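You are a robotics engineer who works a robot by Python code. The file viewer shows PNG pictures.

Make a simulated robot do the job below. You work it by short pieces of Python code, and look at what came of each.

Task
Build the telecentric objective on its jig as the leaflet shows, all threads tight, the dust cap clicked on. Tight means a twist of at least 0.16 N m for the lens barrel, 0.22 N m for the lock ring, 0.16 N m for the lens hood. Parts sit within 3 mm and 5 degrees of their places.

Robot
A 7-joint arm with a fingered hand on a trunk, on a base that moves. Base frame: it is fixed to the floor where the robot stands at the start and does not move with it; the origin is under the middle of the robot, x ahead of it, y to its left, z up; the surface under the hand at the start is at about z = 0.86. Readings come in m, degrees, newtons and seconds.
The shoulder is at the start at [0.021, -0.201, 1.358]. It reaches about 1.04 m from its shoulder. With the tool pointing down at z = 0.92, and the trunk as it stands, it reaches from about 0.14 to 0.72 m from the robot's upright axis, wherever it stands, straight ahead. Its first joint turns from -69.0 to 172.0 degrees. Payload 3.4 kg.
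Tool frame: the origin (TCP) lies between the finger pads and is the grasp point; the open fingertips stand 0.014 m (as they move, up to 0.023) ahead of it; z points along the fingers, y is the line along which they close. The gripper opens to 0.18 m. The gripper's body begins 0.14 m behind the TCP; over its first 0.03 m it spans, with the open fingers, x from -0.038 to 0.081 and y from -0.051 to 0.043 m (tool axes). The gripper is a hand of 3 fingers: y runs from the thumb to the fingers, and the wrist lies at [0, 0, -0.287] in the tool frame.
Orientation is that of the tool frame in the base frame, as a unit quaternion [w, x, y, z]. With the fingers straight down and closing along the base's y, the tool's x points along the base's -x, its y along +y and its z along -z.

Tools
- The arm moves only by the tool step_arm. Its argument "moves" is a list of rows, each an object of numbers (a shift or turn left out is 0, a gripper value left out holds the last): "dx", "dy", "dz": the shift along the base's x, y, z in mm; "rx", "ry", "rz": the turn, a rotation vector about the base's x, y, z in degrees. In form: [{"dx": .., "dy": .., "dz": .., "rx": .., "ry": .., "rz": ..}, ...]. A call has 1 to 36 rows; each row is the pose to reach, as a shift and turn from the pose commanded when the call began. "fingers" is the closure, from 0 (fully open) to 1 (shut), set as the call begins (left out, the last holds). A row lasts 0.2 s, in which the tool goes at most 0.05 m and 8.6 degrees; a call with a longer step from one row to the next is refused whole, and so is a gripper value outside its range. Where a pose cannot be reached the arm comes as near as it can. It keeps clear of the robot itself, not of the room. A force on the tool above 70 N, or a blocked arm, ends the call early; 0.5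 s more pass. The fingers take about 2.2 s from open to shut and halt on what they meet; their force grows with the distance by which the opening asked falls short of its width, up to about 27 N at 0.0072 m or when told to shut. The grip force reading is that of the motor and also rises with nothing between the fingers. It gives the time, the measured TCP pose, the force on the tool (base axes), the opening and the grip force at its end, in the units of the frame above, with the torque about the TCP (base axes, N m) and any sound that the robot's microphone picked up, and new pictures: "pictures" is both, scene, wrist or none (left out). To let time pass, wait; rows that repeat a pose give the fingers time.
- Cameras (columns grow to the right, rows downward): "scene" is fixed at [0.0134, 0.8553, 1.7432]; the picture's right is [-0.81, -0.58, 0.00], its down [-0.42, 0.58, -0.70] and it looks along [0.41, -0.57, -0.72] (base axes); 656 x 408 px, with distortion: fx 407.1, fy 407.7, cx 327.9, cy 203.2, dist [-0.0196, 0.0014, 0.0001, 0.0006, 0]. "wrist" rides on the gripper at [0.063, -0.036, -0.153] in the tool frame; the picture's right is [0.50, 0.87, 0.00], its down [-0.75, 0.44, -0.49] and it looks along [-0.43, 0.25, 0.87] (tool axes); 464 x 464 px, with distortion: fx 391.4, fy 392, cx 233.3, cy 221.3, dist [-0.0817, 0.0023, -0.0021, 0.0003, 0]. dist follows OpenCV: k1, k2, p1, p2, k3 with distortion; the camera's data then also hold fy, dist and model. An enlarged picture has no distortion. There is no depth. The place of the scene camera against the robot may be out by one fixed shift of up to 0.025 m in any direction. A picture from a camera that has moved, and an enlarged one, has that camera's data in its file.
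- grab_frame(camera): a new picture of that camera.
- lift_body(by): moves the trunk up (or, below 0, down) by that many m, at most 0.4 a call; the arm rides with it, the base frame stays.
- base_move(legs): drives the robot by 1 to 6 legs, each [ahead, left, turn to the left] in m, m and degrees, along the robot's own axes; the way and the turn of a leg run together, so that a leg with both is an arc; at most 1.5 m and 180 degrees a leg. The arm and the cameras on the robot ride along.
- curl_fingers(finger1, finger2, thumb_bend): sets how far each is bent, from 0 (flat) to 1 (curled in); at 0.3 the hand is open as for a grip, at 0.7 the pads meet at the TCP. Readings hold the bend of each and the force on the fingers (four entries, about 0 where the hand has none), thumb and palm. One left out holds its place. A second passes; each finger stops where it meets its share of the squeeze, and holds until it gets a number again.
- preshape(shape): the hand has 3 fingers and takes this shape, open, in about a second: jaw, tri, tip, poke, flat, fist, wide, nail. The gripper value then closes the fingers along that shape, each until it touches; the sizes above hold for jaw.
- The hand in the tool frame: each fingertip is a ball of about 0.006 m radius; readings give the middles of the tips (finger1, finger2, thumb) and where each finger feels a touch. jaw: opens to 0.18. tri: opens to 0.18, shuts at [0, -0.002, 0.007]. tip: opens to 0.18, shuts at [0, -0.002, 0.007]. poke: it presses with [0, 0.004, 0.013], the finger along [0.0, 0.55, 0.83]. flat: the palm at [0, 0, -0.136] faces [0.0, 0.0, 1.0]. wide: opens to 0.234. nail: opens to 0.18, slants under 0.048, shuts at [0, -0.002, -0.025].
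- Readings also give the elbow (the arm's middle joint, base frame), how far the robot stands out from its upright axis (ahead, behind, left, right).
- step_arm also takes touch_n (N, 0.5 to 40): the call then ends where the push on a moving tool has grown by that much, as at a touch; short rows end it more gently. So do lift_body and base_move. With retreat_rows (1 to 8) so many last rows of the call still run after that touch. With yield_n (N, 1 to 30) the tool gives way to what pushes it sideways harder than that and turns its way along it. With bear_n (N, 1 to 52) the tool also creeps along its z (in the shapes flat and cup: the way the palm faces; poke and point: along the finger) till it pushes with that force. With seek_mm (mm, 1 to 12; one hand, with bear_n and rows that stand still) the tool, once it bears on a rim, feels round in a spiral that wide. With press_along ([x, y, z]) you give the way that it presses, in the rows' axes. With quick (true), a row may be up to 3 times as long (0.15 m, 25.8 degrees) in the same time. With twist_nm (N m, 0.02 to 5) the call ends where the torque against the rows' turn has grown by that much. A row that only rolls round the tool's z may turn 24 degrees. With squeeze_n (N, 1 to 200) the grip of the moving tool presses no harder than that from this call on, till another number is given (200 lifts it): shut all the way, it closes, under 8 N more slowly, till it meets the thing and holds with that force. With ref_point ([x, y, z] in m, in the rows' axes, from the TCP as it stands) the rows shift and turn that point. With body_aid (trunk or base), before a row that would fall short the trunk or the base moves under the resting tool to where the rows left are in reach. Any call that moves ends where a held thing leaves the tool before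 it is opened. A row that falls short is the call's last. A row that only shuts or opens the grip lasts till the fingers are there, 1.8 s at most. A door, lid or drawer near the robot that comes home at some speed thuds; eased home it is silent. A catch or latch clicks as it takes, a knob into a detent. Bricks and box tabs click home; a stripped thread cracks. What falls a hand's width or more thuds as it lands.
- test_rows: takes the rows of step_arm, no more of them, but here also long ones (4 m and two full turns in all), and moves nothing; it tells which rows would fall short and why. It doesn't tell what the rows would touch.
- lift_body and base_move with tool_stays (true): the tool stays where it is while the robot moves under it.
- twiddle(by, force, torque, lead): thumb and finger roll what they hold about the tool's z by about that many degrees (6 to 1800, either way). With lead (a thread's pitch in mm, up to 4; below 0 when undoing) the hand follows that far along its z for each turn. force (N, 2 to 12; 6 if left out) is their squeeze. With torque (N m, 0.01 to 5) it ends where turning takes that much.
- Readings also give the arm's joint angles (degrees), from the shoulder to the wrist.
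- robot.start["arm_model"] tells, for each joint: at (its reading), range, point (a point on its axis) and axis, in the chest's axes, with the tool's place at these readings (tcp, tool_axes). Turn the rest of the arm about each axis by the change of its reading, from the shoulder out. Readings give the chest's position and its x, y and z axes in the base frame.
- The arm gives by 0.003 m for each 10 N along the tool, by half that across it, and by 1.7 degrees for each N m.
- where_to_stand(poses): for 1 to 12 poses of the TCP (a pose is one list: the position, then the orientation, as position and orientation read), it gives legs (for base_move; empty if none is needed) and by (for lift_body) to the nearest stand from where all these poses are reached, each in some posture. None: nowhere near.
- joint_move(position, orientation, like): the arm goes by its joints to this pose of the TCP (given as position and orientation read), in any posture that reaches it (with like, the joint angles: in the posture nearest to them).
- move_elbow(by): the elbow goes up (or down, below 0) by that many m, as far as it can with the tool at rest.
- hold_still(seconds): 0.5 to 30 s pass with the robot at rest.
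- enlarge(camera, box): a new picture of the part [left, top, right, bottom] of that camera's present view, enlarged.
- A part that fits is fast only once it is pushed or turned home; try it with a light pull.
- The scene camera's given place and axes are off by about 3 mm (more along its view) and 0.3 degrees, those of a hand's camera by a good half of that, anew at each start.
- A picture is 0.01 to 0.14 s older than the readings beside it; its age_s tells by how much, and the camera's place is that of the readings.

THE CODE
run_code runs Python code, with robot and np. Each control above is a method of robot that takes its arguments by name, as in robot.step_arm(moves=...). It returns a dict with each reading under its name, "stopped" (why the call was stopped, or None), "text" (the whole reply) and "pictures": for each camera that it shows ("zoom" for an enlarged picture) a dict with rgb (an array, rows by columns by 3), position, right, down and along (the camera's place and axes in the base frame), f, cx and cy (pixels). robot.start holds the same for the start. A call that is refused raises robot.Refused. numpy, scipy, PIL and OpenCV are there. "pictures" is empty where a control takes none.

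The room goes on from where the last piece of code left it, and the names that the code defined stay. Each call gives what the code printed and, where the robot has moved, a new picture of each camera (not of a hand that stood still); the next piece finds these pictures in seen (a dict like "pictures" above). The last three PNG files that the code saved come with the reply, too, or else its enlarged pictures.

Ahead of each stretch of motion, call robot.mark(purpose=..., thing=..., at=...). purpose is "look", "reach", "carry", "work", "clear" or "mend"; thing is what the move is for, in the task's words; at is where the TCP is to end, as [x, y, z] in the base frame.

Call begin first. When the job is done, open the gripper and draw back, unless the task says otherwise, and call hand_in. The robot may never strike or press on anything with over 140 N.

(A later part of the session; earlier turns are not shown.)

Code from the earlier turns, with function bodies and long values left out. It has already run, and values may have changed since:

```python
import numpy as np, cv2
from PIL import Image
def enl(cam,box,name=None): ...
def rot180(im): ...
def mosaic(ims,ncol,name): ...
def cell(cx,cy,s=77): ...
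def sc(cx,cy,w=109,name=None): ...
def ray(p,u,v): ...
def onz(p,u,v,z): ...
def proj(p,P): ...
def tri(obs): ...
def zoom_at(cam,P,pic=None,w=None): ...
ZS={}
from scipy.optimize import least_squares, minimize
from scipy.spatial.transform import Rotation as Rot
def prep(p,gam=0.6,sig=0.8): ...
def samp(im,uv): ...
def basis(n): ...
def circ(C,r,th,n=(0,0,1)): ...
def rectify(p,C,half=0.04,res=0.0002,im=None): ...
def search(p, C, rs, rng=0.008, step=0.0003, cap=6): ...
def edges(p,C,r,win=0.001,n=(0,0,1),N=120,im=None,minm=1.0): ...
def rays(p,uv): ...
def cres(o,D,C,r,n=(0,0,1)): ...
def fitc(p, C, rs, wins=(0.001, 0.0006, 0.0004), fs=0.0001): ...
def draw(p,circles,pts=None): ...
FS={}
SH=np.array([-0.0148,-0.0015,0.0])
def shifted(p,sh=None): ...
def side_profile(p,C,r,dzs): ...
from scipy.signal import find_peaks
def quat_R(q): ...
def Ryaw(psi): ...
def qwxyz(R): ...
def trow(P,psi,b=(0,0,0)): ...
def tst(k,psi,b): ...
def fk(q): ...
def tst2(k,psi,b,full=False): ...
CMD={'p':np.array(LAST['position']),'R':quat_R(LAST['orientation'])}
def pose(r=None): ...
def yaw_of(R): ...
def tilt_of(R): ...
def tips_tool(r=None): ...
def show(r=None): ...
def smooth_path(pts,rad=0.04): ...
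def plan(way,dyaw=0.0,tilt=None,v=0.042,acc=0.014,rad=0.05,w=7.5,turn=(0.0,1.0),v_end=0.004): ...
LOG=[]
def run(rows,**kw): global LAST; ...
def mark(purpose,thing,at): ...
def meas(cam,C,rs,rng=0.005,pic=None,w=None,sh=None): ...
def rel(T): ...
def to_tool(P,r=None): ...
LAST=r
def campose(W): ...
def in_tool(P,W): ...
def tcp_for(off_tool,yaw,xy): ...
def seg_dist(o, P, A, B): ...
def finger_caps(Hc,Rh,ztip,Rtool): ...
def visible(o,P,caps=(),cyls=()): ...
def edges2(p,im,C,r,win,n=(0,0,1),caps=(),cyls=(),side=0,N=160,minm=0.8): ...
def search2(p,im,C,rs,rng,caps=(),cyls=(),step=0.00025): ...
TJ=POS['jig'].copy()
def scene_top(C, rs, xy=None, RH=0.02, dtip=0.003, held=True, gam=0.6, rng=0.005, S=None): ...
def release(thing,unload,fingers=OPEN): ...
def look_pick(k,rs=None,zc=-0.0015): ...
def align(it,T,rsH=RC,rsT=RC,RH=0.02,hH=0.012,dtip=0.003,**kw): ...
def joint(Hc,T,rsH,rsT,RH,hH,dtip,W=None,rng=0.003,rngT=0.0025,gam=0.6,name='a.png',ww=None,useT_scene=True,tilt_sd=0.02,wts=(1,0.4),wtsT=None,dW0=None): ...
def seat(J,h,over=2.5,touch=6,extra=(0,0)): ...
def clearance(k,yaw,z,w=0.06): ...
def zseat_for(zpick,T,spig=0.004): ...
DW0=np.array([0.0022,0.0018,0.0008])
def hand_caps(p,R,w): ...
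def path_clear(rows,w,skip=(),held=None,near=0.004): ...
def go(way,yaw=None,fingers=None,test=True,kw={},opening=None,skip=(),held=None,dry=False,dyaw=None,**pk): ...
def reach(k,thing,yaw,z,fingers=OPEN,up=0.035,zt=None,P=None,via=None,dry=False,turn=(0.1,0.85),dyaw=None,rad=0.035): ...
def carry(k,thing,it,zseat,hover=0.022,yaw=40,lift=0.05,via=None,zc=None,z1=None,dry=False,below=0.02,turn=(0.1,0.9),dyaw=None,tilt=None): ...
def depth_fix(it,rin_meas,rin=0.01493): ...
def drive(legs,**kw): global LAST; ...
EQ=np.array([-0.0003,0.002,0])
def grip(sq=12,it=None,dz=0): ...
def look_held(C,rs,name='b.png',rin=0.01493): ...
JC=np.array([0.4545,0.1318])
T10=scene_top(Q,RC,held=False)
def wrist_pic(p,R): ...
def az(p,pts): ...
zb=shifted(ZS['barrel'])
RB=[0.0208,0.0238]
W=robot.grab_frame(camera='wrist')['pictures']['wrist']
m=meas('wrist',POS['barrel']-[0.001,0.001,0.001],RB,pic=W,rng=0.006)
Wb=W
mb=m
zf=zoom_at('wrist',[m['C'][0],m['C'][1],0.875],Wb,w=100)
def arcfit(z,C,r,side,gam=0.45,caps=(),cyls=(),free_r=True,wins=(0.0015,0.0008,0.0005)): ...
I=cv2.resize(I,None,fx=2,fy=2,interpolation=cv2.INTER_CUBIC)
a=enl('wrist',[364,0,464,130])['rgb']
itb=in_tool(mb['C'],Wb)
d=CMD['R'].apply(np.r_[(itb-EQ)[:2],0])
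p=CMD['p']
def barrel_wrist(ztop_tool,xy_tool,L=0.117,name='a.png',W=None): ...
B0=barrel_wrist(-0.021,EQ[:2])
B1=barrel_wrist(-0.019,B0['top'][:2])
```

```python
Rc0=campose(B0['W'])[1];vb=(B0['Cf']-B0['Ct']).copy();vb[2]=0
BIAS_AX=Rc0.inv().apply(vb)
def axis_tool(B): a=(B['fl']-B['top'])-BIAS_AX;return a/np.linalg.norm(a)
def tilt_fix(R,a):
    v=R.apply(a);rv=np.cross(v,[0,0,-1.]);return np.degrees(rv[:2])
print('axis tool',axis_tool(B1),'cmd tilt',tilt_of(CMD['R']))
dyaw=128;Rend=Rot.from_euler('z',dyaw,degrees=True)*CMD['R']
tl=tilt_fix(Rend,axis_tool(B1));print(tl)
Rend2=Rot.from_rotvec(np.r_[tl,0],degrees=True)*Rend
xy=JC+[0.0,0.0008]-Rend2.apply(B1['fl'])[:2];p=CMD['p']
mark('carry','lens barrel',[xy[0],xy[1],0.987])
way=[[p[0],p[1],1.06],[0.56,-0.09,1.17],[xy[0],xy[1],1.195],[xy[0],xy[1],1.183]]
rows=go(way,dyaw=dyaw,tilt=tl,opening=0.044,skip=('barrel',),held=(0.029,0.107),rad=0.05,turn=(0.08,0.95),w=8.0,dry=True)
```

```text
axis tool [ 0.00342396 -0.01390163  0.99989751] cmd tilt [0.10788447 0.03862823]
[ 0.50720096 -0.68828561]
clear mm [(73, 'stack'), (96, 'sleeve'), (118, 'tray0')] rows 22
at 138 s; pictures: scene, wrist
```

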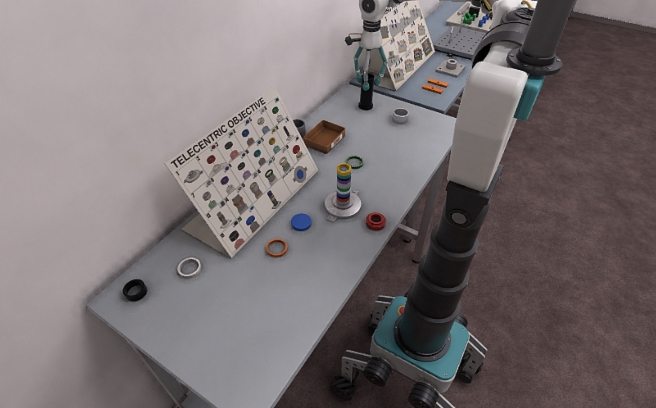

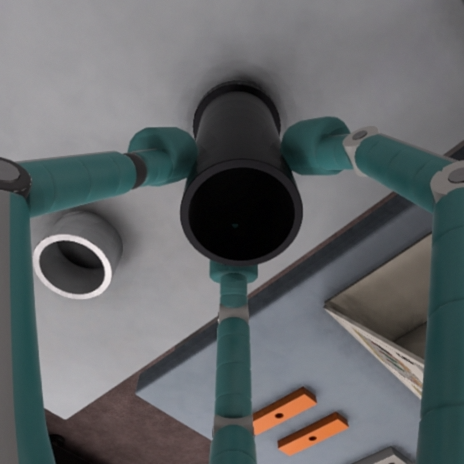

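```python
r=run(rows)
B2=barrel_wrist(B1['top'][2],B1['top'][:2])
W=B2['W'];pc,Rc=campose(W);print('axis in base deg',np.degrees(Rc.apply(axis_tool(B2))[:2]),np.degrees(pose()[1].apply(axis_tool(B2))[:2]))
zT=zoom_at('wrist',T10-[0,0,0.03],W,w=130)
zs=enl('scene',[270,95,420,230])
mosaic([zT['rgb'],(255*(zs['rgb']/255)**0.6).astype(np.uint8)],2,'b.png');
```

```text
t 143.9 stop None p [0.4528 0.1327 1.1855] cmd [0.453  0.1294 1.183 ] yaw -31.7 tilt [0.96 0.44] F [-0.2, 0.8, -2.6] T [-0.01, 0.03, 0.01] w 0.0417 g 20.4
   q [110.1, 30.2, -93.6, 118.8, -72.9, 87.4, -145.9] tips [[0.0251, 0.015, 0.0068], [-0.023, 0.0131, 0.0064], [-0.0001, -0.024, 0.0063]] ff [19.5, 19.9, 0.1, 0.0, 16.8, 0.0]
    {'touch': [[0.0224, 0.0133, 0.0075], [-0.0205, 0.0125, 0.0069], [-0.0005, -0.0217, 0.0069]], "joints allow a turn about the tool's z of": [350.0, -30.0]}
top [ 0.0015  0.0029 -0.0202] [20.7  23.85] flange [0.0032 0.0018 0.0968] [23.94 27.85] flange-top tool mm [  1.69  -1.13 116.99] base [  -0.41    0.7  -117.  ] [63, 76]
axis in base deg [-0.44127738  0.18776144] [-0.27665522  0.24852067]
at 144 s; pictures: scene, wrist, a.png, b.png
```

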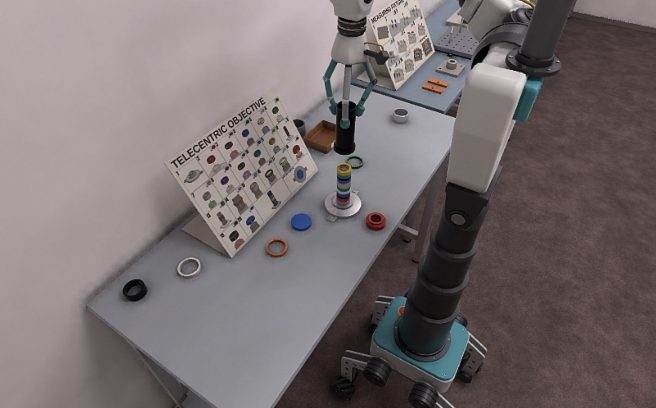

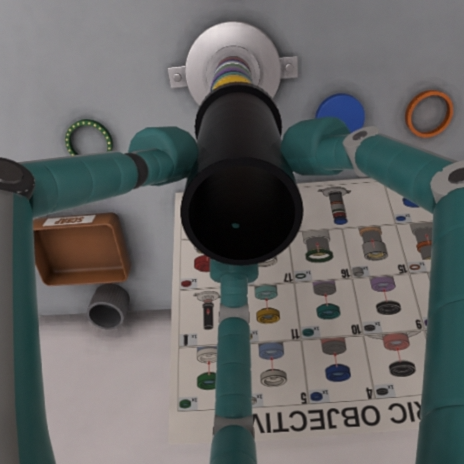

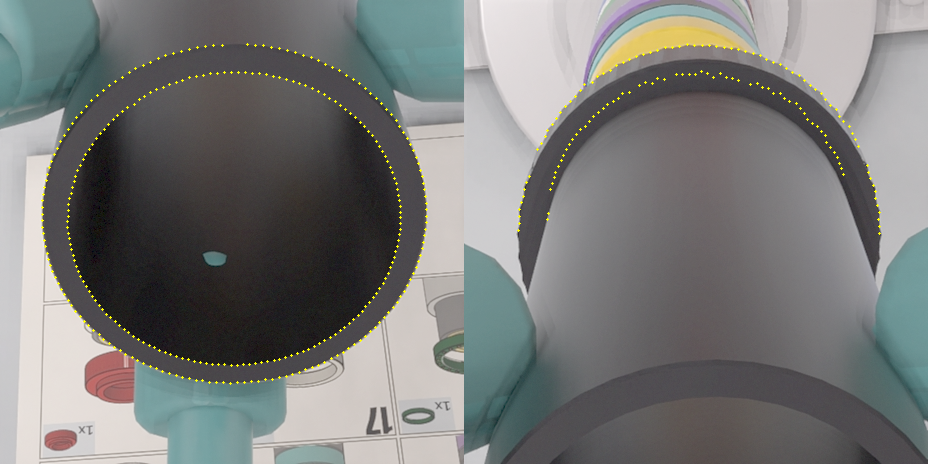

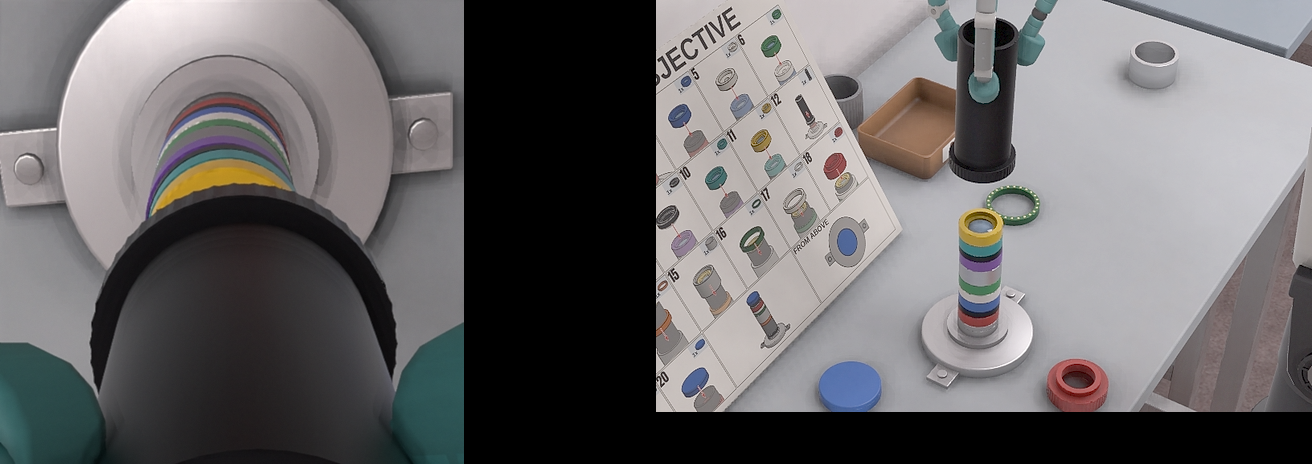

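```python
def flange_wrist(B,guess_tool,rng=0.0015):
    W=B['W'];pc,Rc=campose(W);o=np.array(W['position']);Ct=B['Ct']
    Cf=pc+Rc.apply(guess_tool);Cf[2]=Ct[2]-0.117
    zf=zoom_at('wrist',Cf,W,int(2*0.036/((Cf-W['position'])@W['along'])*391));imf=prep(zf,0.45)
    caps=finger_caps(Ct,0.026,pc[2]-0.007,Rc);rf=[0.024,0.0285]
    Cf=search2(zf,imf,Cf,rf,rng,caps,[(Ct,0.0232,Cf[2]+0.006,Ct[2])],step=0.00015)
    for win in (0.0006,0.0005,0.0004):
        EF=[edges2(zf,imf,Cf,rf[0],win,caps=caps,side=1),edges2(zf,imf,Cf,rf[1],win,caps=caps,cyls=[((Ct+Cf)/2,0.0255,Cf[2]+0.004,Ct[2])])];D=[rays(zf,e) for e in EF]
        s=least_squares(lambda x:np.concatenate([cres(o,dd,np.array([x[0],x[1],Cf[2]]),x[2+i]) for i,dd in enumerate(D)]+[np.repeat((x[2]-0.024)*1.0,4)]),[Cf[0],Cf[1]]+rf,loss='cauchy',f_scale=0.0001,x_scale=0.001);Cf[:2]=s.x[:2];rf=list(s.x[2:])
    B.update(fl=in_tool(Cf,W),Cf=Cf,zf=zf,EF=EF,rf=rf)
    print('flange',B['fl'].round(4),np.round(np.array(rf)*1000,2),'flange-top tool',((B['fl']-B['top'])*1000).round(2),'axis base deg (cam, reading)',np.degrees(Rc.apply(axis_tool(B))[:2]).round(2),np.degrees(pose()[1].apply(axis_tool(B))[:2]).round(2))
def dotted(z,EE,gam=0.5,k=1):
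    I=(255*(z['rgb']/255)**gam).astype(np.uint8);I=np.ascontiguousarray(cv2.resize(I,None,fx=k,fy=k,interpolation=cv2.INTER_CUBIC))
    for e in EE:
        for uv in (e+0.5)*k-0.5: cv2.circle(I,(int(round(uv[0])),int(round(uv[1]))),1,(255,0,255),-1)
    return I
flange_wrist(B2,B1['fl'])
Wh=B2['W'];Cf=B2['Cf']
zT=zoom_at('wrist',TJ-DW0+[0,0,0.02],Wh,w=125);imT=prep(zT,0.7);oc=[(Cf,0.0295,Cf[2]-0.012,Cf[2])]
def arc(z,im,C,r,cyls=(),caps=(),side=0,rng=0.003,kr=0.05,wins=(0.0008,0.0006,0.0005)):
    C=np.array(C,float);o=np.array(z['position']);r0=r
    if rng: C=search2(z,im,C,[r],rng,caps,cyls)
    for win in wins:
        E=edges2(z,im,C,r,win,caps=caps,cyls=cyls,side=side);D=rays(z,E)
        s=least_squares(lambda x:np.r_[cres(o,D,np.array([x[0],x[1],C[2]]),x[2]),np.repeat((x[2]-r0)*kr,4)],[C[0],C[1],r],loss='cauchy',f_scale=0.00015,x_scale=0.001);C[:2]=s.x[:2];r=s.x[2]
    return C,r,E
base=TJ-DW0
stk=[(base,0.0205,0.882,1.008)]
Cs,rs_,Es=arc(zT,imT,[base[0],base[1],0.879],0.0295,cyls=oc+stk);print('step',Cs.round(4),rs_)
Cp,rp_,Ep=arc(zT,imT,[Cs[0],Cs[1],0.870],0.055,cyls=oc+stk,rng=0.002);print('plate',Cp.round(4),rp_)
EE=[Es,Ep]
for nm,zz in (('y/t',0.998),('t/b',0.986),('b/p',0.978),('p/s',0.966),('s/g',0.948),('g/w',0.936),('w/b',0.926),('b/b',0.914),('b/r',0.906),('r/j',0.894)):
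    C,r_,E=arc(zT,imT,[Cs[0],Cs[1],zz-0.001],0.02,cyls=oc,side=1,rng=0,kr=3,wins=(0.001,0.0006,0.0004));EE.append(E);print(nm,((C-Cs)*1000).round(2),round(r_*1000,2),len(E))
print('flange',((Cf-Cs)*1000).round(2),'top',((B2['Ct']-Cs)*1000).round(2),'right',Wh['right'])
mosaic([dotted(B2['zf'],B2['EF'],k=2),dotted(zT,EE,0.8,2)],2,'a.png');
```

```text
flange [0.001  0.0031 0.0968] [23.92 28.51] flange-top tool [ -0.52   0.21 117.02] axis base deg (cam, reading) [0.82 0.18] [0.99 0.24]
step [0.4569 0.1343 0.879 ] 0.029984602466031948
plate [0.4574 0.1346 0.87  ] 0.054589653931014726
y/t [-9.00e-02  6.00e-02  1.18e+02] 20.0 46
t/b [ -0.27  -0.14 106.  ] 20.0 56
b/p [ 1.  -0.2 98. ] 20.02 56
p/s [-0.12  0.   86.  ] 20.0 39
s/g [-0.34  0.4  68.  ] 20.0 36
g/w [-0.13 -0.9  56.  ] 20.0 69
w/b [-0.47 -0.73 46.  ] 20.0 66
b/b [ 0.94 -0.43 34.  ] 20.01 45
b/r [ 0.79 -0.83 26.  ] 20.0 67
r/j [-0.2   0.75 14.  ] 20.0 47
flange [ -1.14   2.23 210.61] top [ -3.32   1.55 327.61] right [0.0291 0.9996 0.0071]
at 144 s; pictures: a.png
```

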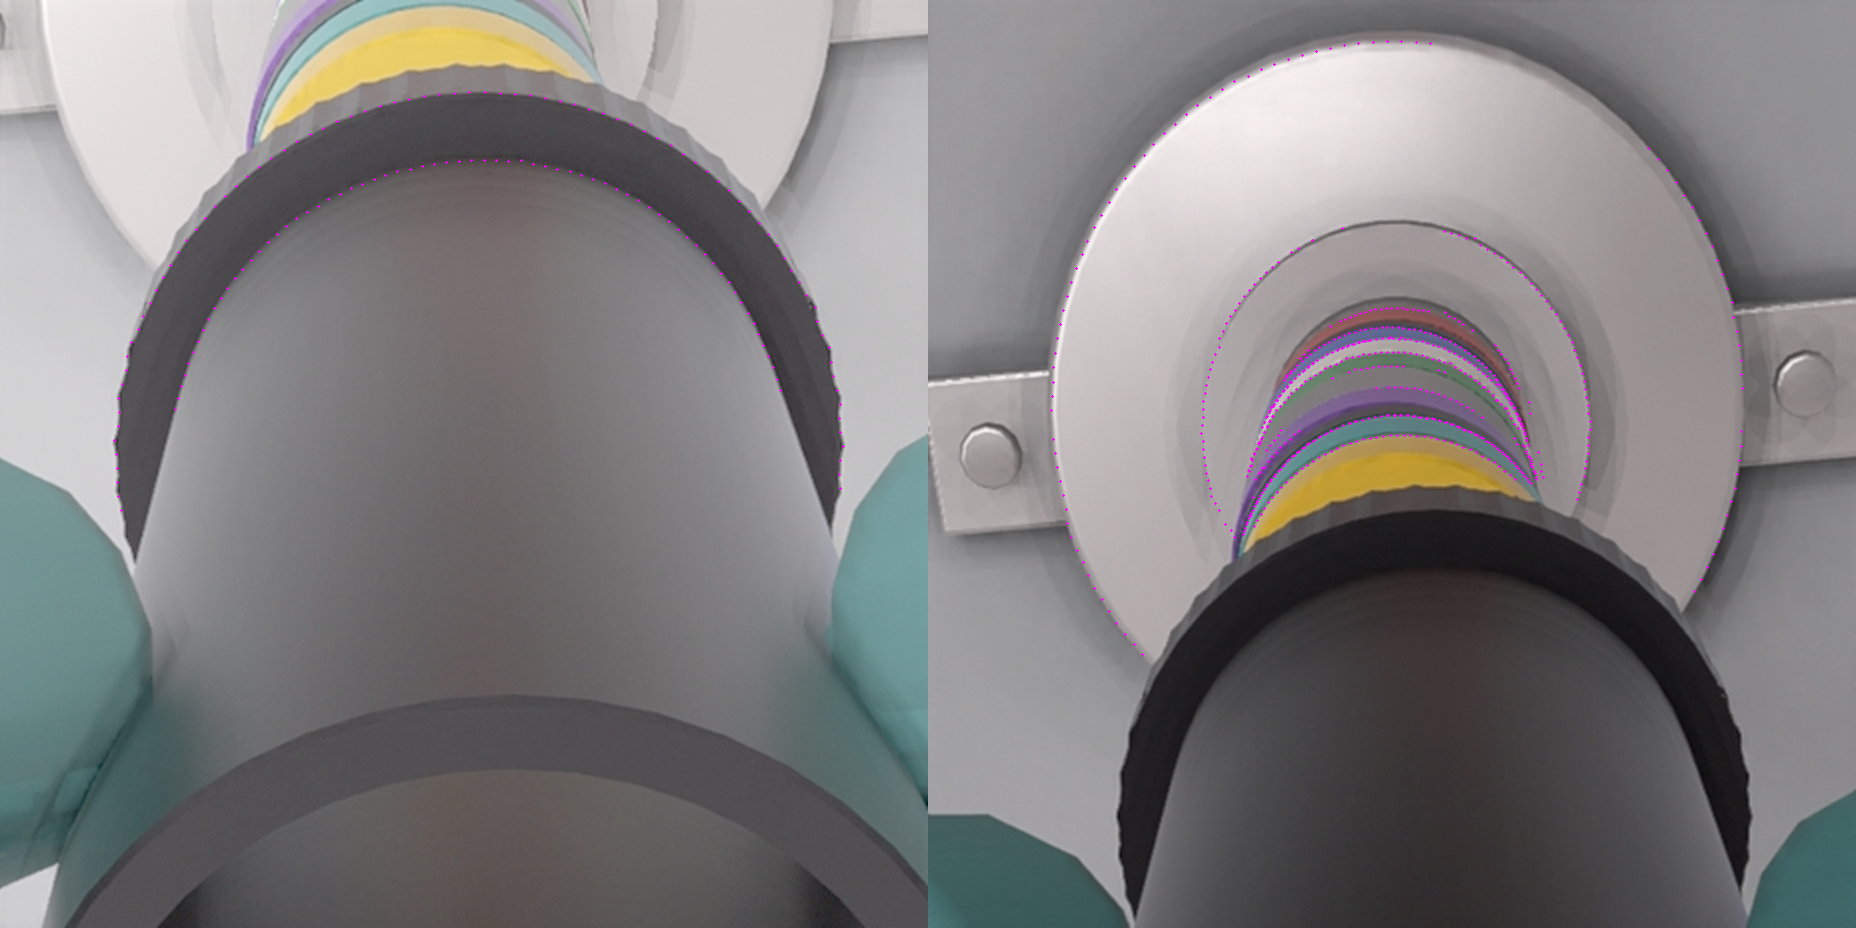

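```python
def silh(zs_list,r,xy=None,gam=0.6,win=0.004,S=None,verbose=True):
    # sideways centre (mm, + = scene right) and half width of a near-vertical cylinder at heights zs
    xy=TJ[:2] if xy is None else xy;S=S or robot.grab_frame(camera='scene')['pictures']['scene'];out=[];z=None;zc=None
    for zz in zs_list:
        if z is None or abs(zz-zc)>0.05: zc=zz+0.03*np.sign(zs_list[-1]-zs_list[0]);z=shifted(zoom_at('scene',np.r_[xy,zc]-SH,S));im=prep(z,gam,0.7)
        o=np.array(z['position']);h=(o[:2]-xy)/np.linalg.norm(o[:2]-xy);e=np.array([-h[1],h[0],0]);res=[]
        for sg in (-1,1):
            ds=np.linspace(-win,win,161);V=0
            for dz in np.linspace(-0.002,0.002,7):
                V=V+samp(im,proj(z,np.r_[xy,zz+dz]+np.outer(sg*r+ds,e)))
            G=np.linalg.norm(np.gradient(V,axis=0),axis=1);j=G.argmax();w=np.clip(G-0.6*G[j],0,None);w[np.abs(ds-ds[j])>0.001]=0
            res.append(sg*r+(w*ds).sum()/w.sum())
        out.append((zz,(res[0]+res[1])/2*1000,(res[1]-res[0])/2*1000))
    if verbose: print([(round(a,3),round(float(b),2),round(float(c),2)) for a,b,c in out])
    return np.array(out)
Sx=robot.grab_frame(camera='scene')['pictures']['scene']
silh([0.887,0.900,0.910,0.920,0.931,0.942,0.957,0.972,0.982,0.992,1.004],0.02,S=Sx,win=0.002)
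silh([1.085],0.0285,S=Sx)
silh([1.11,1.12,1.13,1.14,1.15,1.16],0.024,S=Sx)
zb2=shifted(zoom_at('scene',np.r_[TJ[:2],1.06]-SH,Sx));im=prep(zb2,0.5)
for r_ in (0.0285,):
    C=np.r_[TJ[:2]+[-0.0005,0.0025],1.12];dzs=np.arange(0.01,0.06,0.0002);V=side_profile(zb2,C,r_,dzs);G=np.median(np.linalg.norm(np.gradient(V,axis=0),axis=-1),axis=1)
    pk,_=find_peaks(G,height=0.8,prominence=0.5);print(r_,[(round(1.12-dzs[i],4),round(G[i],1)) for i in pk])
print(CMD['p'],tilt_of(CMD['R']))
```

```text
[(0.887, 0.15, 19.96), (0.9, 0.28, 19.76), (0.91, 0.52, 19.94), (0.92, 0.72, 19.86), (0.931, 0.46, 19.03), (0.942, 0.48, 19.84), (0.957, 0.58, 19.92), (0.972, 0.57, 19.76), (0.982, 0.01, 19.97), (0.992, -0.2, 19.87), (1.004, -0.42, 19.89)]
[(1.085, -1.25, 28.76)]
[(1.11, -0.73, 23.72), (1.12, -0.93, 24.03), (1.13, -0.89, 24.14), (1.14, -0.79, 24.13), (1.15, -0.2, 23.71), (1.16, -0.35, 23.96)]
0.0285 [(np.float64(1.095), np.float64(1.5)), (np.float64(1.091), np.float64(7.7)), (np.float64(1.079), np.float64(35.7))]
[0.45301409 0.12940726 1.183     ] [0.59140264 0.56841608]
at 144 s; pictures: 490_zoom.png, 491_zoom.png, 492_zoom.png
```

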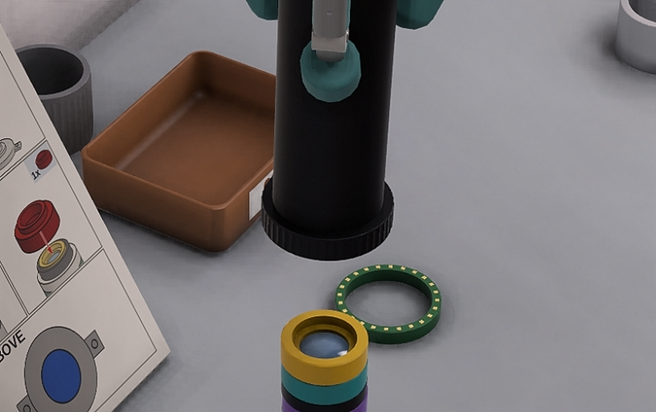

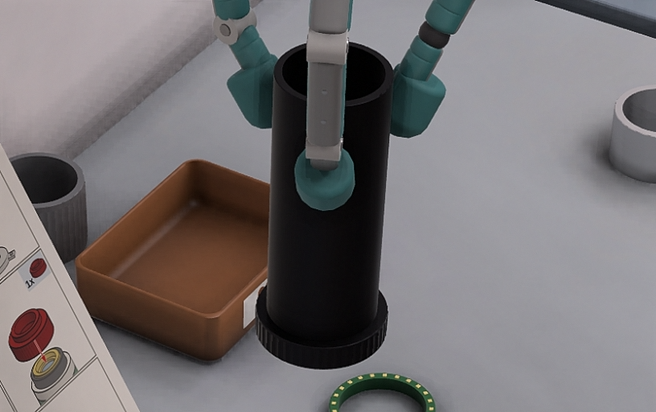

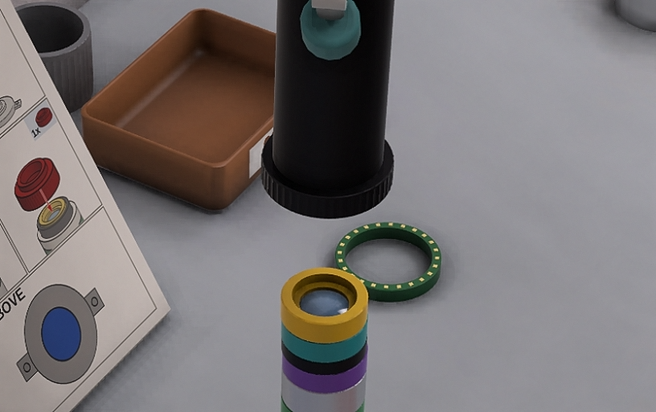

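```python
def rows_to(d,rv=(0,0,0),fr=(0.2,0.5,0.8,0.95,1.0),lead=1.5):
    return [dict(dx=d[0]*min(1,f*lead),dy=d[1]*min(1,f*lead),dz=d[2]*f,rx=rv[0]*min(1,f*lead),ry=rv[1]*min(1,f*lead),rz=rv[2]*min(1,f*lead)) for f in fr]
r=run(rows_to([2.05,-2.1,-64],[-0.2,0.85,0]))
B3=barrel_wrist(B2['top'][2],B2['top'][:2]);flange_wrist(B3,B2['fl'])
def plate_wrist(W,Cf,Cg,zfl=0.012,rfl=0.0295):
    z=zoom_at('wrist',TJ-DW0+[0,0,-0.02],W,w=int(2*0.062/((TJ-W['position'])@W['along'])*391));im=prep(z,0.7);pc,Rc=campose(W)
    oc=[(Cf,rfl,Cf[2]-zfl,Cf[2]),(Cf,0.025,Cf[2],Cf[2]+0.117),(Cg,0.0205,0.882,1.008)];caps=finger_caps(Cf,0.027,pc[2]-0.007,Rc)
    Cp,rp,Ep=arc(z,im,[Cg[0],Cg[1],0.870],0.0546,cyls=oc,caps=caps,rng=0.003)
    Cs,rs,Es=arc(z,im,[Cp[0]-0.0005,Cp[1]-0.0003,0.879],0.030,cyls=oc,caps=caps,rng=0.001,kr=1)
    print('plate',Cp.round(4),round(rp*1000,2),len(Ep),'step',Cs.round(4),round(rs*1000,2),len(Es),'flange-plate',((Cf-Cp)*1000).round(2),'flange-step',((Cf-Cs)*1000).round(2))
    return z,[Ep,Es],Cp,Cs
zp,EP,Cp3,Cs3=plate_wrist(B3['W'],B3['Cf'],TJ-DW0)
Sx=robot.grab_frame(camera='scene')['pictures']['scene']
silh([0.982,0.992],0.02,S=Sx,win=0.002);silh([1.021],0.0285,S=Sx);silh([1.045,1.06,1.075,1.09,1.10],0.024,S=Sx)
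zb2=shifted(zoom_at('scene',np.r_[TJ[:2],1.03]-SH,Sx))
C=np.r_[TJ[:2]+[0.0002,0.0007],1.05];dzs=np.arange(0.01,0.06,0.0002);V=side_profile(zb2,C,0.0285,dzs);G=np.median(np.linalg.norm(np.gradient(V,axis=0),axis=-1),axis=1)
pk,_=find_peaks(G,height=0.8,prominence=0.5);print([(round(1.05-dzs[i],4),round(G[i],1)) for i in pk])
mosaic([dotted(B3['zf'],B3['EF']),dotted(zp,EP,0.8),dotted(zb2,[],0.6)[:,100:564]],3,'a.png');
```

```text
t 145.4 stop None p [0.4551 0.1323 1.1205] cmd [0.4551 0.1273 1.119 ] yaw -31.8 tilt [0.09 0.33] F [-0.6, -0.8, -2.3] T [0.0, -0.01, 0.04] w 0.0418 g 20.1
   q [104.9, 30.3, -98.4, 120.1, -79.6, 82.7, -145.3] tips [[0.0251, 0.015, 0.0068], [-0.0231, 0.0137, 0.0062], [-0.0001, -0.024, 0.0063]] ff [19.6, 20.2, 0.1, 0.0, 16.7, 0.0]
    {'touch': [[0.021, 0.0144, 0.0064], [-0.0194, 0.0114, 0.0072], [-0.0005, -0.0209, 0.0067]], "joints allow a turn about the tool's z of": [340.0, -20.0]}
top [ 0.0012  0.0031 -0.0197] [20.7  23.87] flange [0.003  0.002  0.0974] [23.97 27.89] flange-top tool mm [  1.8   -1.15 117.01] base [  -2.28    0.85 -117.  ] [61, 78]
flange [0.0007 0.0033 0.0974] [23.99 28.58] flange-top tool [ -0.49   0.2  117.  ] axis base deg (cam, reading) [-0.06  0.23] [0.11 0.13]
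plate [0.4574 0.1337 0.87  ] 54.39 83 step [0.4569 0.1331 0.879 ] 29.85 80 flange-plate [3.8000e-01 1.1000e-01 1.5297e+02] flange-step [  0.94   0.69 143.97]
[(0.982, 0.06, 19.95), (0.992, -0.11, 19.81)]
[(1.021, -0.94, 28.57)]
[(1.045, -0.87, 24.03), (1.06, -0.98, 23.85), (1.075, -0.94, 23.81), (1.09, -1.88, 24.75), (1.1, -1.41, 24.29)]
[(np.float64(1.0302), np.float64(1.4)), (np.float64(1.026), np.float64(5.9)), (np.float64(1.0138), np.float64(18.7)), (np.float64(1.0064), np.float64(6.2)), (np.float64(0.9946), np.float64(5.8))]
at 145 s; pictures: scene, wrist, a.png
```

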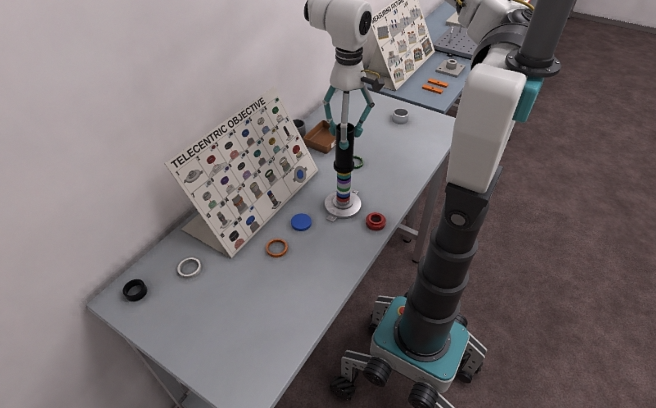

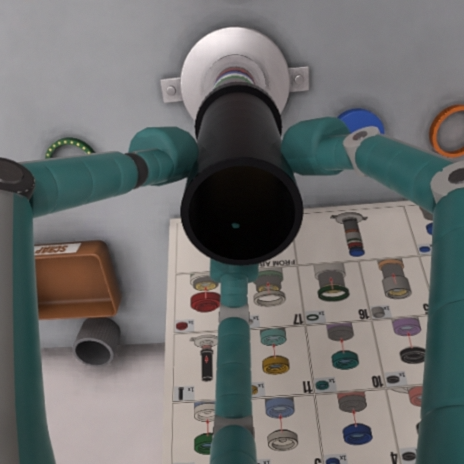

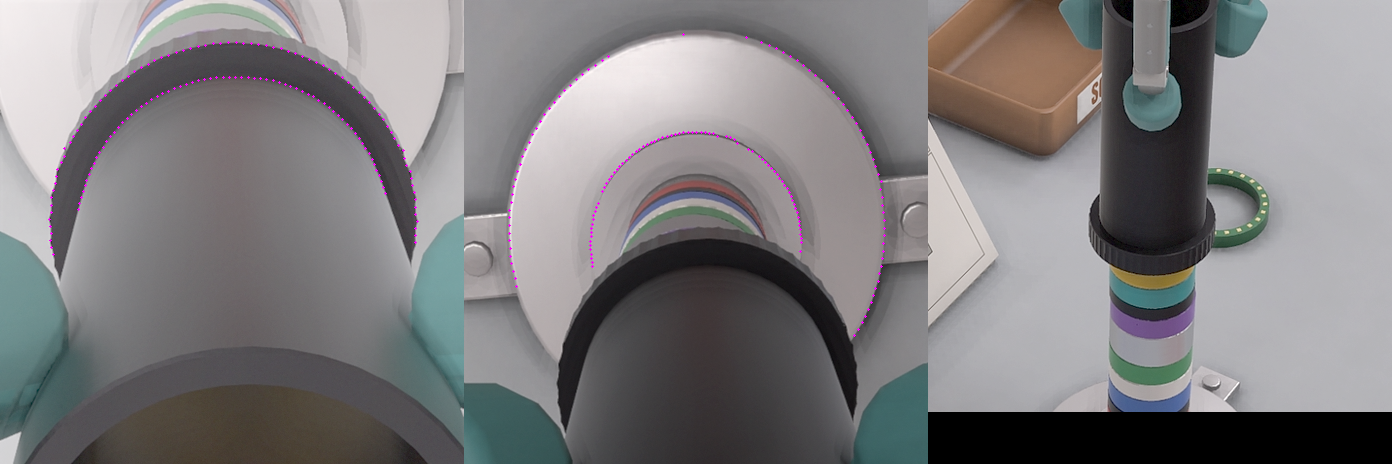

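```python
rows=[dict(dx=-0.3,dy=-0.2,dz=-z,rx=-0.15) for z in (1.5,3.5,5.5,8,11,15)]
for z in (25,40,55,70,85,100,112,120,126,130,133,136):
    f=min(1,z/100);rows.append(dict(dx=-0.3-0.25*f,dy=-0.2-0.4*f,dz=-z,rx=-0.15))
c0=CMD['p'].copy();R0=CMD['R']
r=run(rows,touch_n=3.5);print(r['text'][:200]);print('went',(c0-pose()[0])*1000)
Sx=robot.grab_frame(camera='scene')['pictures']['scene']
z1=shifted(zoom_at('scene',np.r_[TJ[:2],0.91]-SH,Sx));z2=shifted(zoom_at('scene',np.r_[TJ[:2],1.0]-SH,Sx))
mosaic([dotted(z2,[],0.6),dotted(z1,[],0.6)],2,'a.png');
```

```text
t 152.2 stop stopped in row 18: the force on the tool changed by as much as was asked; the commanded pose now lies on the row's line, as far along as the tool got p [0.454  0.1306 0.9905] cmd [0.454  0.1306 0.9905] yaw -31.7 tilt [0.25 0.05] F [0.8, 1.2, -2.4] T [0.02, 0.02, 0.0] w 0.0416 g 20.2
   q [93.7, 27.9, -107.2, 119.0, -95.3, 75.1, -142.3] tips [[0.0251, 0.015, 0.0068], [-0.0231, 0.0137, 0.0062], [0.0, -0.0242, 0.0066]] ff [20.8, 20.4, 0.1, 0.0, 15.4, 0.0]
    {'touch': [[0.0217, 0.0143, 0.0068], [-0.0201, 0.0111, 0.0071], [0.0003, -0.0206, 0.0077]], "joints allow a turn about the tool's z of": [320.0, -30.0], 'stopped in row 18': "the force on the tool changed by as much as was asked; the commanded pose now lies on the row's line, as far along as the tool got"}
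t: 152.2
position: [0.454, 0.1306, 0.9905]
orientation: [0.002, 0.273, 0.962, 0.001]
wrist_force: [0.8, 1.2, -2.4]
torque: [0.02, 0.02, 0.0]
gripper_width: 0.0416
grasp_force: 20.2
shape: jaw
bend: [0
went [  1.06408507  -3.29273807 128.5       ]
at 152 s; pictures: scene, wrist, a.png
```

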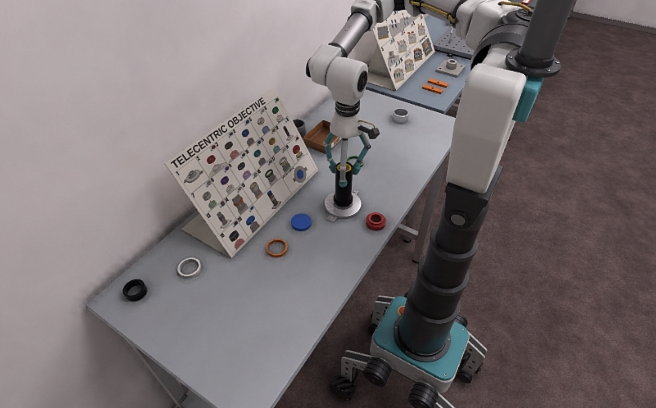

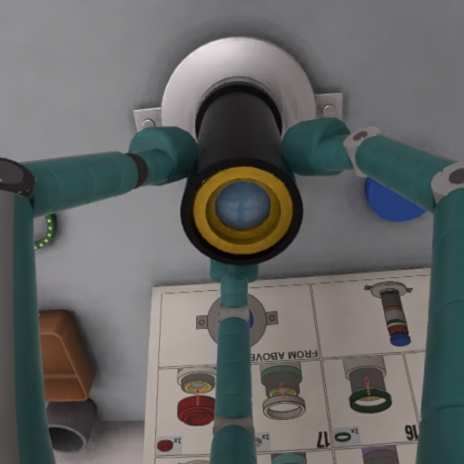

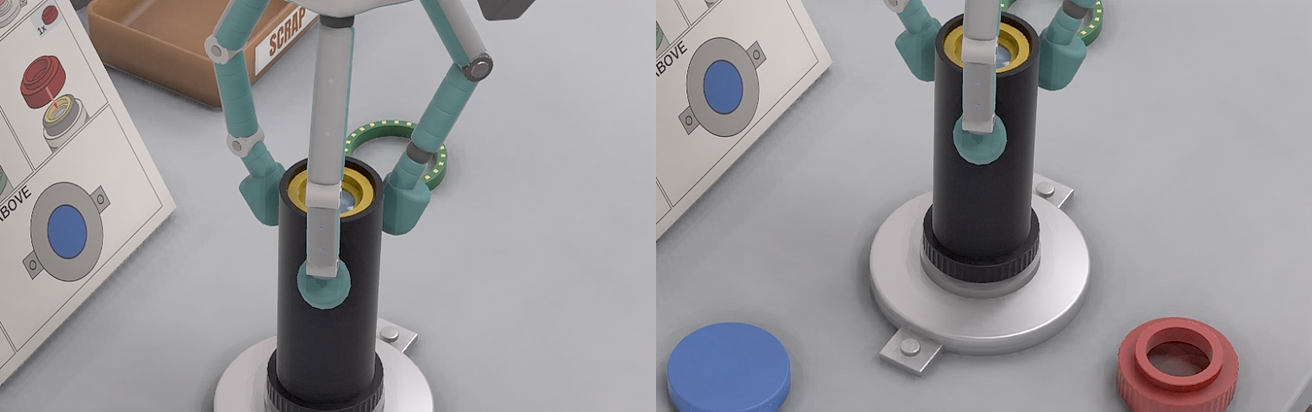

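```python
CMD['p']=np.array([c0[0]-0.00055,c0[1]-0.0006,0.989]);CMD['R']=Rot.from_rotvec([-0.15,0,0],degrees=True)*R0
def edge_z(zhi,zlo,r,gam=0.6,S=None,xy=None,h=0.8):
    xy=TJ[:2] if xy is None else xy
    z=shifted(zoom_at('scene',np.r_[xy,(zhi+zlo)/2]-SH,S));dzs=np.arange(0,zhi-zlo,0.0001)
    V=side_profile(z,np.r_[xy,zhi],r,dzs);G=np.median(np.linalg.norm(np.gradient(V,axis=0),axis=-1),axis=1)*2
    pk,_=find_peaks(G,height=h,prominence=0.6);out=[(round(float(zhi-dzs[i]),4),round(float(G[i]),1)) for i in pk];print('edges',out);return z
z=edge_z(0.905,0.868,0.0285)
def screw(deg,centre_tool,step=8.0,bear=4,twist=0.12,ramp=True,**kw):
    global LAST
    angs=[];a=0;i=0
    while a<abs(deg)-1e-6:
        a=min(abs(deg),a+(min(step,3+2.5*i) if ramp else step));angs.append(a);i+=1
    sg=-1 if deg>0 else 1   # deg>0: clockwise from above
    ref=CMD['R'].apply(centre_tool);p0_=CMD['p'].copy();R0_=CMD['R'];y0=yaw_of(pose()[1]);z0=pose()[0][2]
    rows=[dict(rz=sg*a) for a in angs]
    args=dict(moves=rows,ref_point=[float(v) for v in ref],bear_n=bear,twist_nm=twist,**kw)
    r=robot.step_arm(**{k:v for k,v in args.items() if v is not None});LAST=r;LOG.append({k:v for k,v in r.items() if k!='pictures'})
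    dy=(yaw_of(pose()[1])-y0)
    turned=sg*abs(deg) if not r['stopped'] else (sg*((sg*dy+20)%360-20))
    Rz=Rot.from_euler('z',turned,degrees=True);CMD['R']=Rz*R0_;CMD['p']=p0_+ref-Rz.apply(ref)
    if bear: CMD['p'][2]=p0_[2]+pose()[0][2]-z0
    print('turned',round(turned,1));show(r);return r
CB=np.array([0.0012,0.0029,0.007])
mark('work','lens barrel',CMD['p']-[0,0,0.004])
r=screw(200,CB,squeeze_n=12)
z=edge_z(0.905,0.868,0.0285)
Image.fromarray(dotted(z,[],0.6,2)).save('a.png')
```

```text
edges [(0.896, 4.6), (0.8947, 2.2), (0.8837, 10.6), (0.8741, 1.6), (0.872, 5.3)]
turned -200
t 158.1 stop None p [0.4565 0.1364 0.9898] cmd [0.4566 0.1326 0.9883] yaw 128.4 tilt [-0.26 -0.  ] F [0.1, 1.4, 3.3] T [0.05, -0.08, 0.02] w 0.0422 g 12.4
   q [82.4, 29.3, -95.1, 117.8, -100.2, 85.5, 55.6] tips [[0.0248, 0.0152, 0.0056], [-0.0244, 0.0146, 0.0057], [0.0, -0.0242, 0.0066]] ff [12.6, 11.6, 0.0, 0.0, 9.2, 0.1]
    {'touch': [[0.0219, 0.0137, 0.0063], [-0.0197, 0.013, 0.0067], [0.0, -0.0207, 0.0072]], "joints allow a turn about the tool's z of": [120.0, -220.0]}
edges [(0.8955, 4.9), (0.8939, 1.7), (0.8832, 11.0), (0.8792, 2.0), (0.8742, 1.6), (0.8719, 4.9)]
at 158 s; pictures: scene, wrist, a.png
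```

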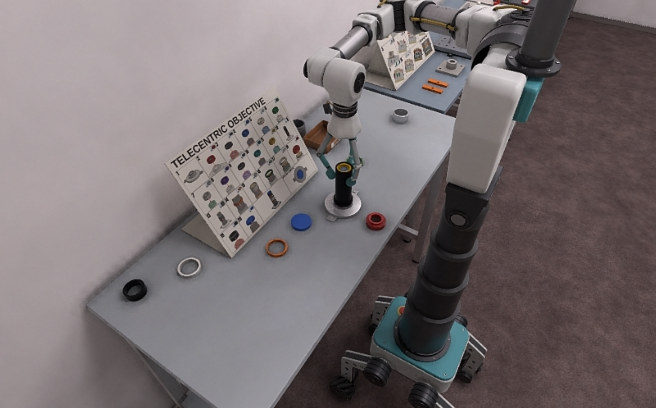

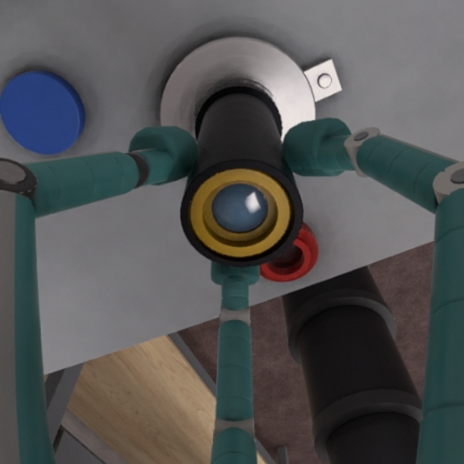

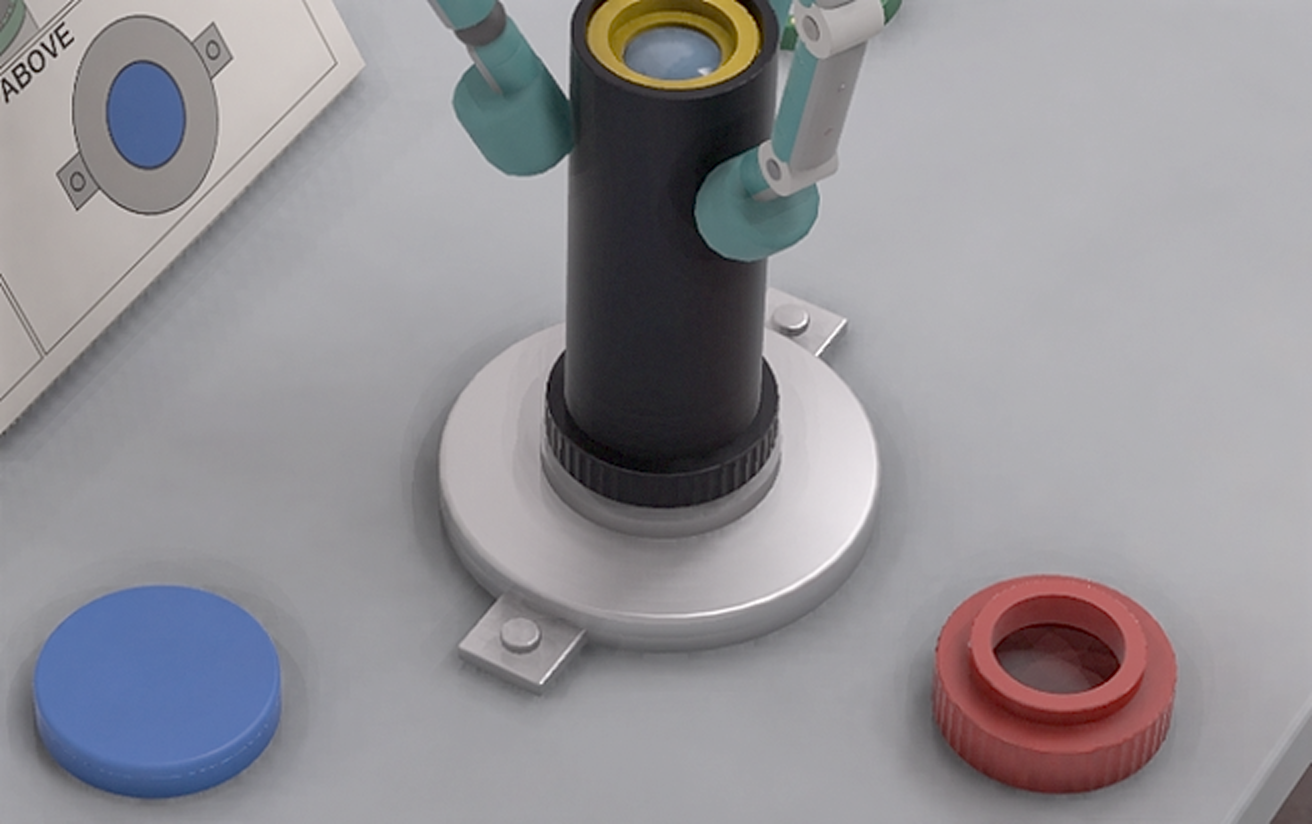

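```python
r=screw(108,CB)
z=edge_z(0.905,0.868,0.0285)
```

```text
turned -108
t 161.6 stop None p [0.4566 0.1309 0.9878] cmd [0.4572 0.1275 0.9863] yaw 20.3 tilt [0.05 0.36] F [-1.2, 0.3, 2.8] T [-0.02, 0.0, 0.03] w 0.0427 g 11.6
   q [73.8, 30.8, -85.8, 118.7, -104.5, 92.8, 161.4] tips [[0.0251, 0.0155, 0.0076], [-0.0234, 0.0154, 0.0057], [0.0, -0.0242, 0.0066]] ff [13.4, 11.8, 0.0, 0.0, 8.6, 0.0]
    {'touch': [[0.0219, 0.0151, 0.0069], [-0.0214, 0.0133, 0.0065], [-0.0003, -0.0202, 0.0066]], "joints allow a turn about the tool's z of": [10.0, -330.0]}
edges [(0.9035, 1.1), (0.8952, 6.1), (0.8829, 11.0), (0.8791, 2.0), (0.8741, 1.6), (0.872, 4.9)]
at 162 s; pictures: scene, wrist, 518_zoom.png
```

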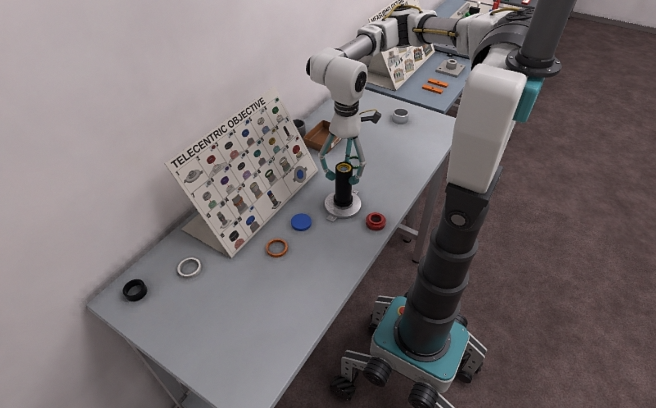

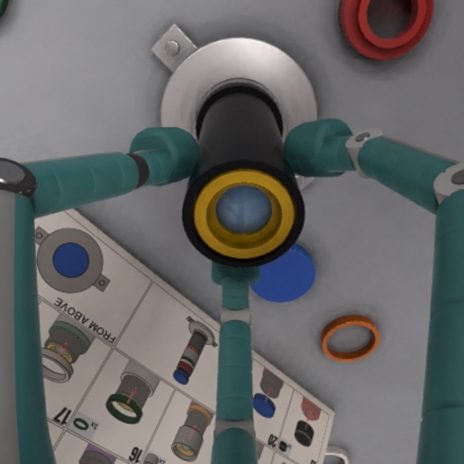

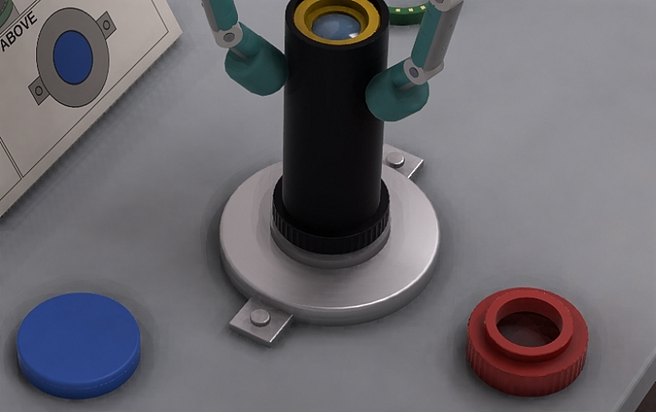

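```python
def top_in_tool(ztool,rs,rin,gam=0.5,xy=(0,0),rng=0.005,save=None):
    W=robot.grab_frame(camera='wrist')['pictures']['wrist'];pc,Rc=campose(W);Ct=pc+Rc.apply([xy[0],xy[1],ztool]);o=np.array(W['position'])
    zt=zoom_at('wrist',Ct,W,int(2*(max(rs)+0.006)/((Ct-o)@W['along'])*391));im=prep(zt,gam)
    Ct=search2(zt,im,Ct,rs,rng);rs=list(rs)
    for win in (0.0008,0.0005,0.0004):
        EE=[edges2(zt,im,Ct,r_,win) for r_ in rs];D=[rays(zt,e) for e in EE]
        s=least_squares(lambda x:np.concatenate([(1,0.5,0.5)[i]*cres(o,dd,np.array([x[0],x[1],Ct[2]]),x[2+i]) for i,dd in enumerate(D)]),[Ct[0],Ct[1]]+rs,loss='cauchy',f_scale=0.0001,x_scale=0.001);Ct[:2]=s.x[:2];rs=list(s.x[2:])
    k=rin/rs[0];it=in_tool(o+(Ct-o)*k,W);print('top in tool',it.round(4),np.round(np.array(rs)*k*1000,2),[len(e) for e in EE])
    if save: Image.fromarray(dotted(zt,EE,gam)).save(save)
    return it
def roll_rows(deg,step=23.5,pre=None,first=10,last=10):
    a=[];x=0;n=abs(deg)
    seq=[first]+[step]*int(np.ceil(max(n-first-last,0)/step))+[last];seq=np.array(seq,float);seq*=n/seq.sum()
    return [dict(pre or {},rz=float(np.sign(deg)*v)) for v in np.cumsum(seq)]
ity=top_in_tool(-0.018,[0.01495,0.0197],0.01495,xy=(0.001,0.003))
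d=CMD['R'].apply(np.r_[ity[:2],0])*1000
pre=dict(dx=float(d[0]),dy=float(d[1]),dz=1.0)
mark('work','lens barrel',CMD['p']+d/1000)
r=run([dict(dz=1.0),dict(dz=1.0)],fingers=0.62)
pre['dz']=0
rows=[pre]+roll_rows(318,pre=pre)
print(robot.test_rows(moves=rows)['text'][:200])
r=run(rows)
ity=top_in_tool(-0.018,[0.01495,0.0197],0.01495)
```

```text
top in tool [ 0.0008  0.0044 -0.0188] [14.95 19.41] [160, 160]
t 162.6 stop None p [0.4585 0.1305 0.9895] cmd [0.4572 0.1275 0.9873] yaw 20.1 tilt [0.05 0.36] F [0.1, 0.3, -0.4] T [0.01, 0.02, -0.02] w 0.0633 g 0.1
   q [73.8, 30.9, -85.8, 118.7, -104.5, 92.8, 161.4] tips [[0.0343, 0.0213, 0.0075], [-0.0319, 0.0193, 0.0072], [0.0002, -0.0365, 0.0062]] ff [0.0, 0.1, 0.1, 0.0, 0.1, 0.2]
    {"joints allow a turn about the tool's z of": [10.0, -330.0]}
every row is in reach
fingertips at the last pose, as now bent (base frame): [[0.43, 0.167, 0.982], [0.492, 0.141, 0.983], [0.442, 0.101, 0.982]]
t 166.4 stop None p [0.4553 0.1346 0.9903] cmd [0.455  0.1314 0.9873] yaw -21.8 tilt [0.06 0.34] F [0.1, -0.1, 0.1] T [-0.02, 0.0, 0.0] w 0.0676 g 0.0
   q [90.3, 28.4, -103.5, 118.5, -96.6, 78.0, -152.7] tips [[0.0343, 0.0213, 0.0075], [-0.035, 0.0204, 0.0075], [0.0003, -0.0394, 0.0082]] ff [0.0, 0.1, 0.1, 0.0, 0.0, 0.0]
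    {"joints allow a turn about the tool's z of": [330.0, -20.0]}
top in tool [ 0.0002  0.0001 -0.0185] [14.95 19.42] [160, 160]
at 166 s; pictures: scene, wrist, 521_zoom.png, 526_zoom.png
```

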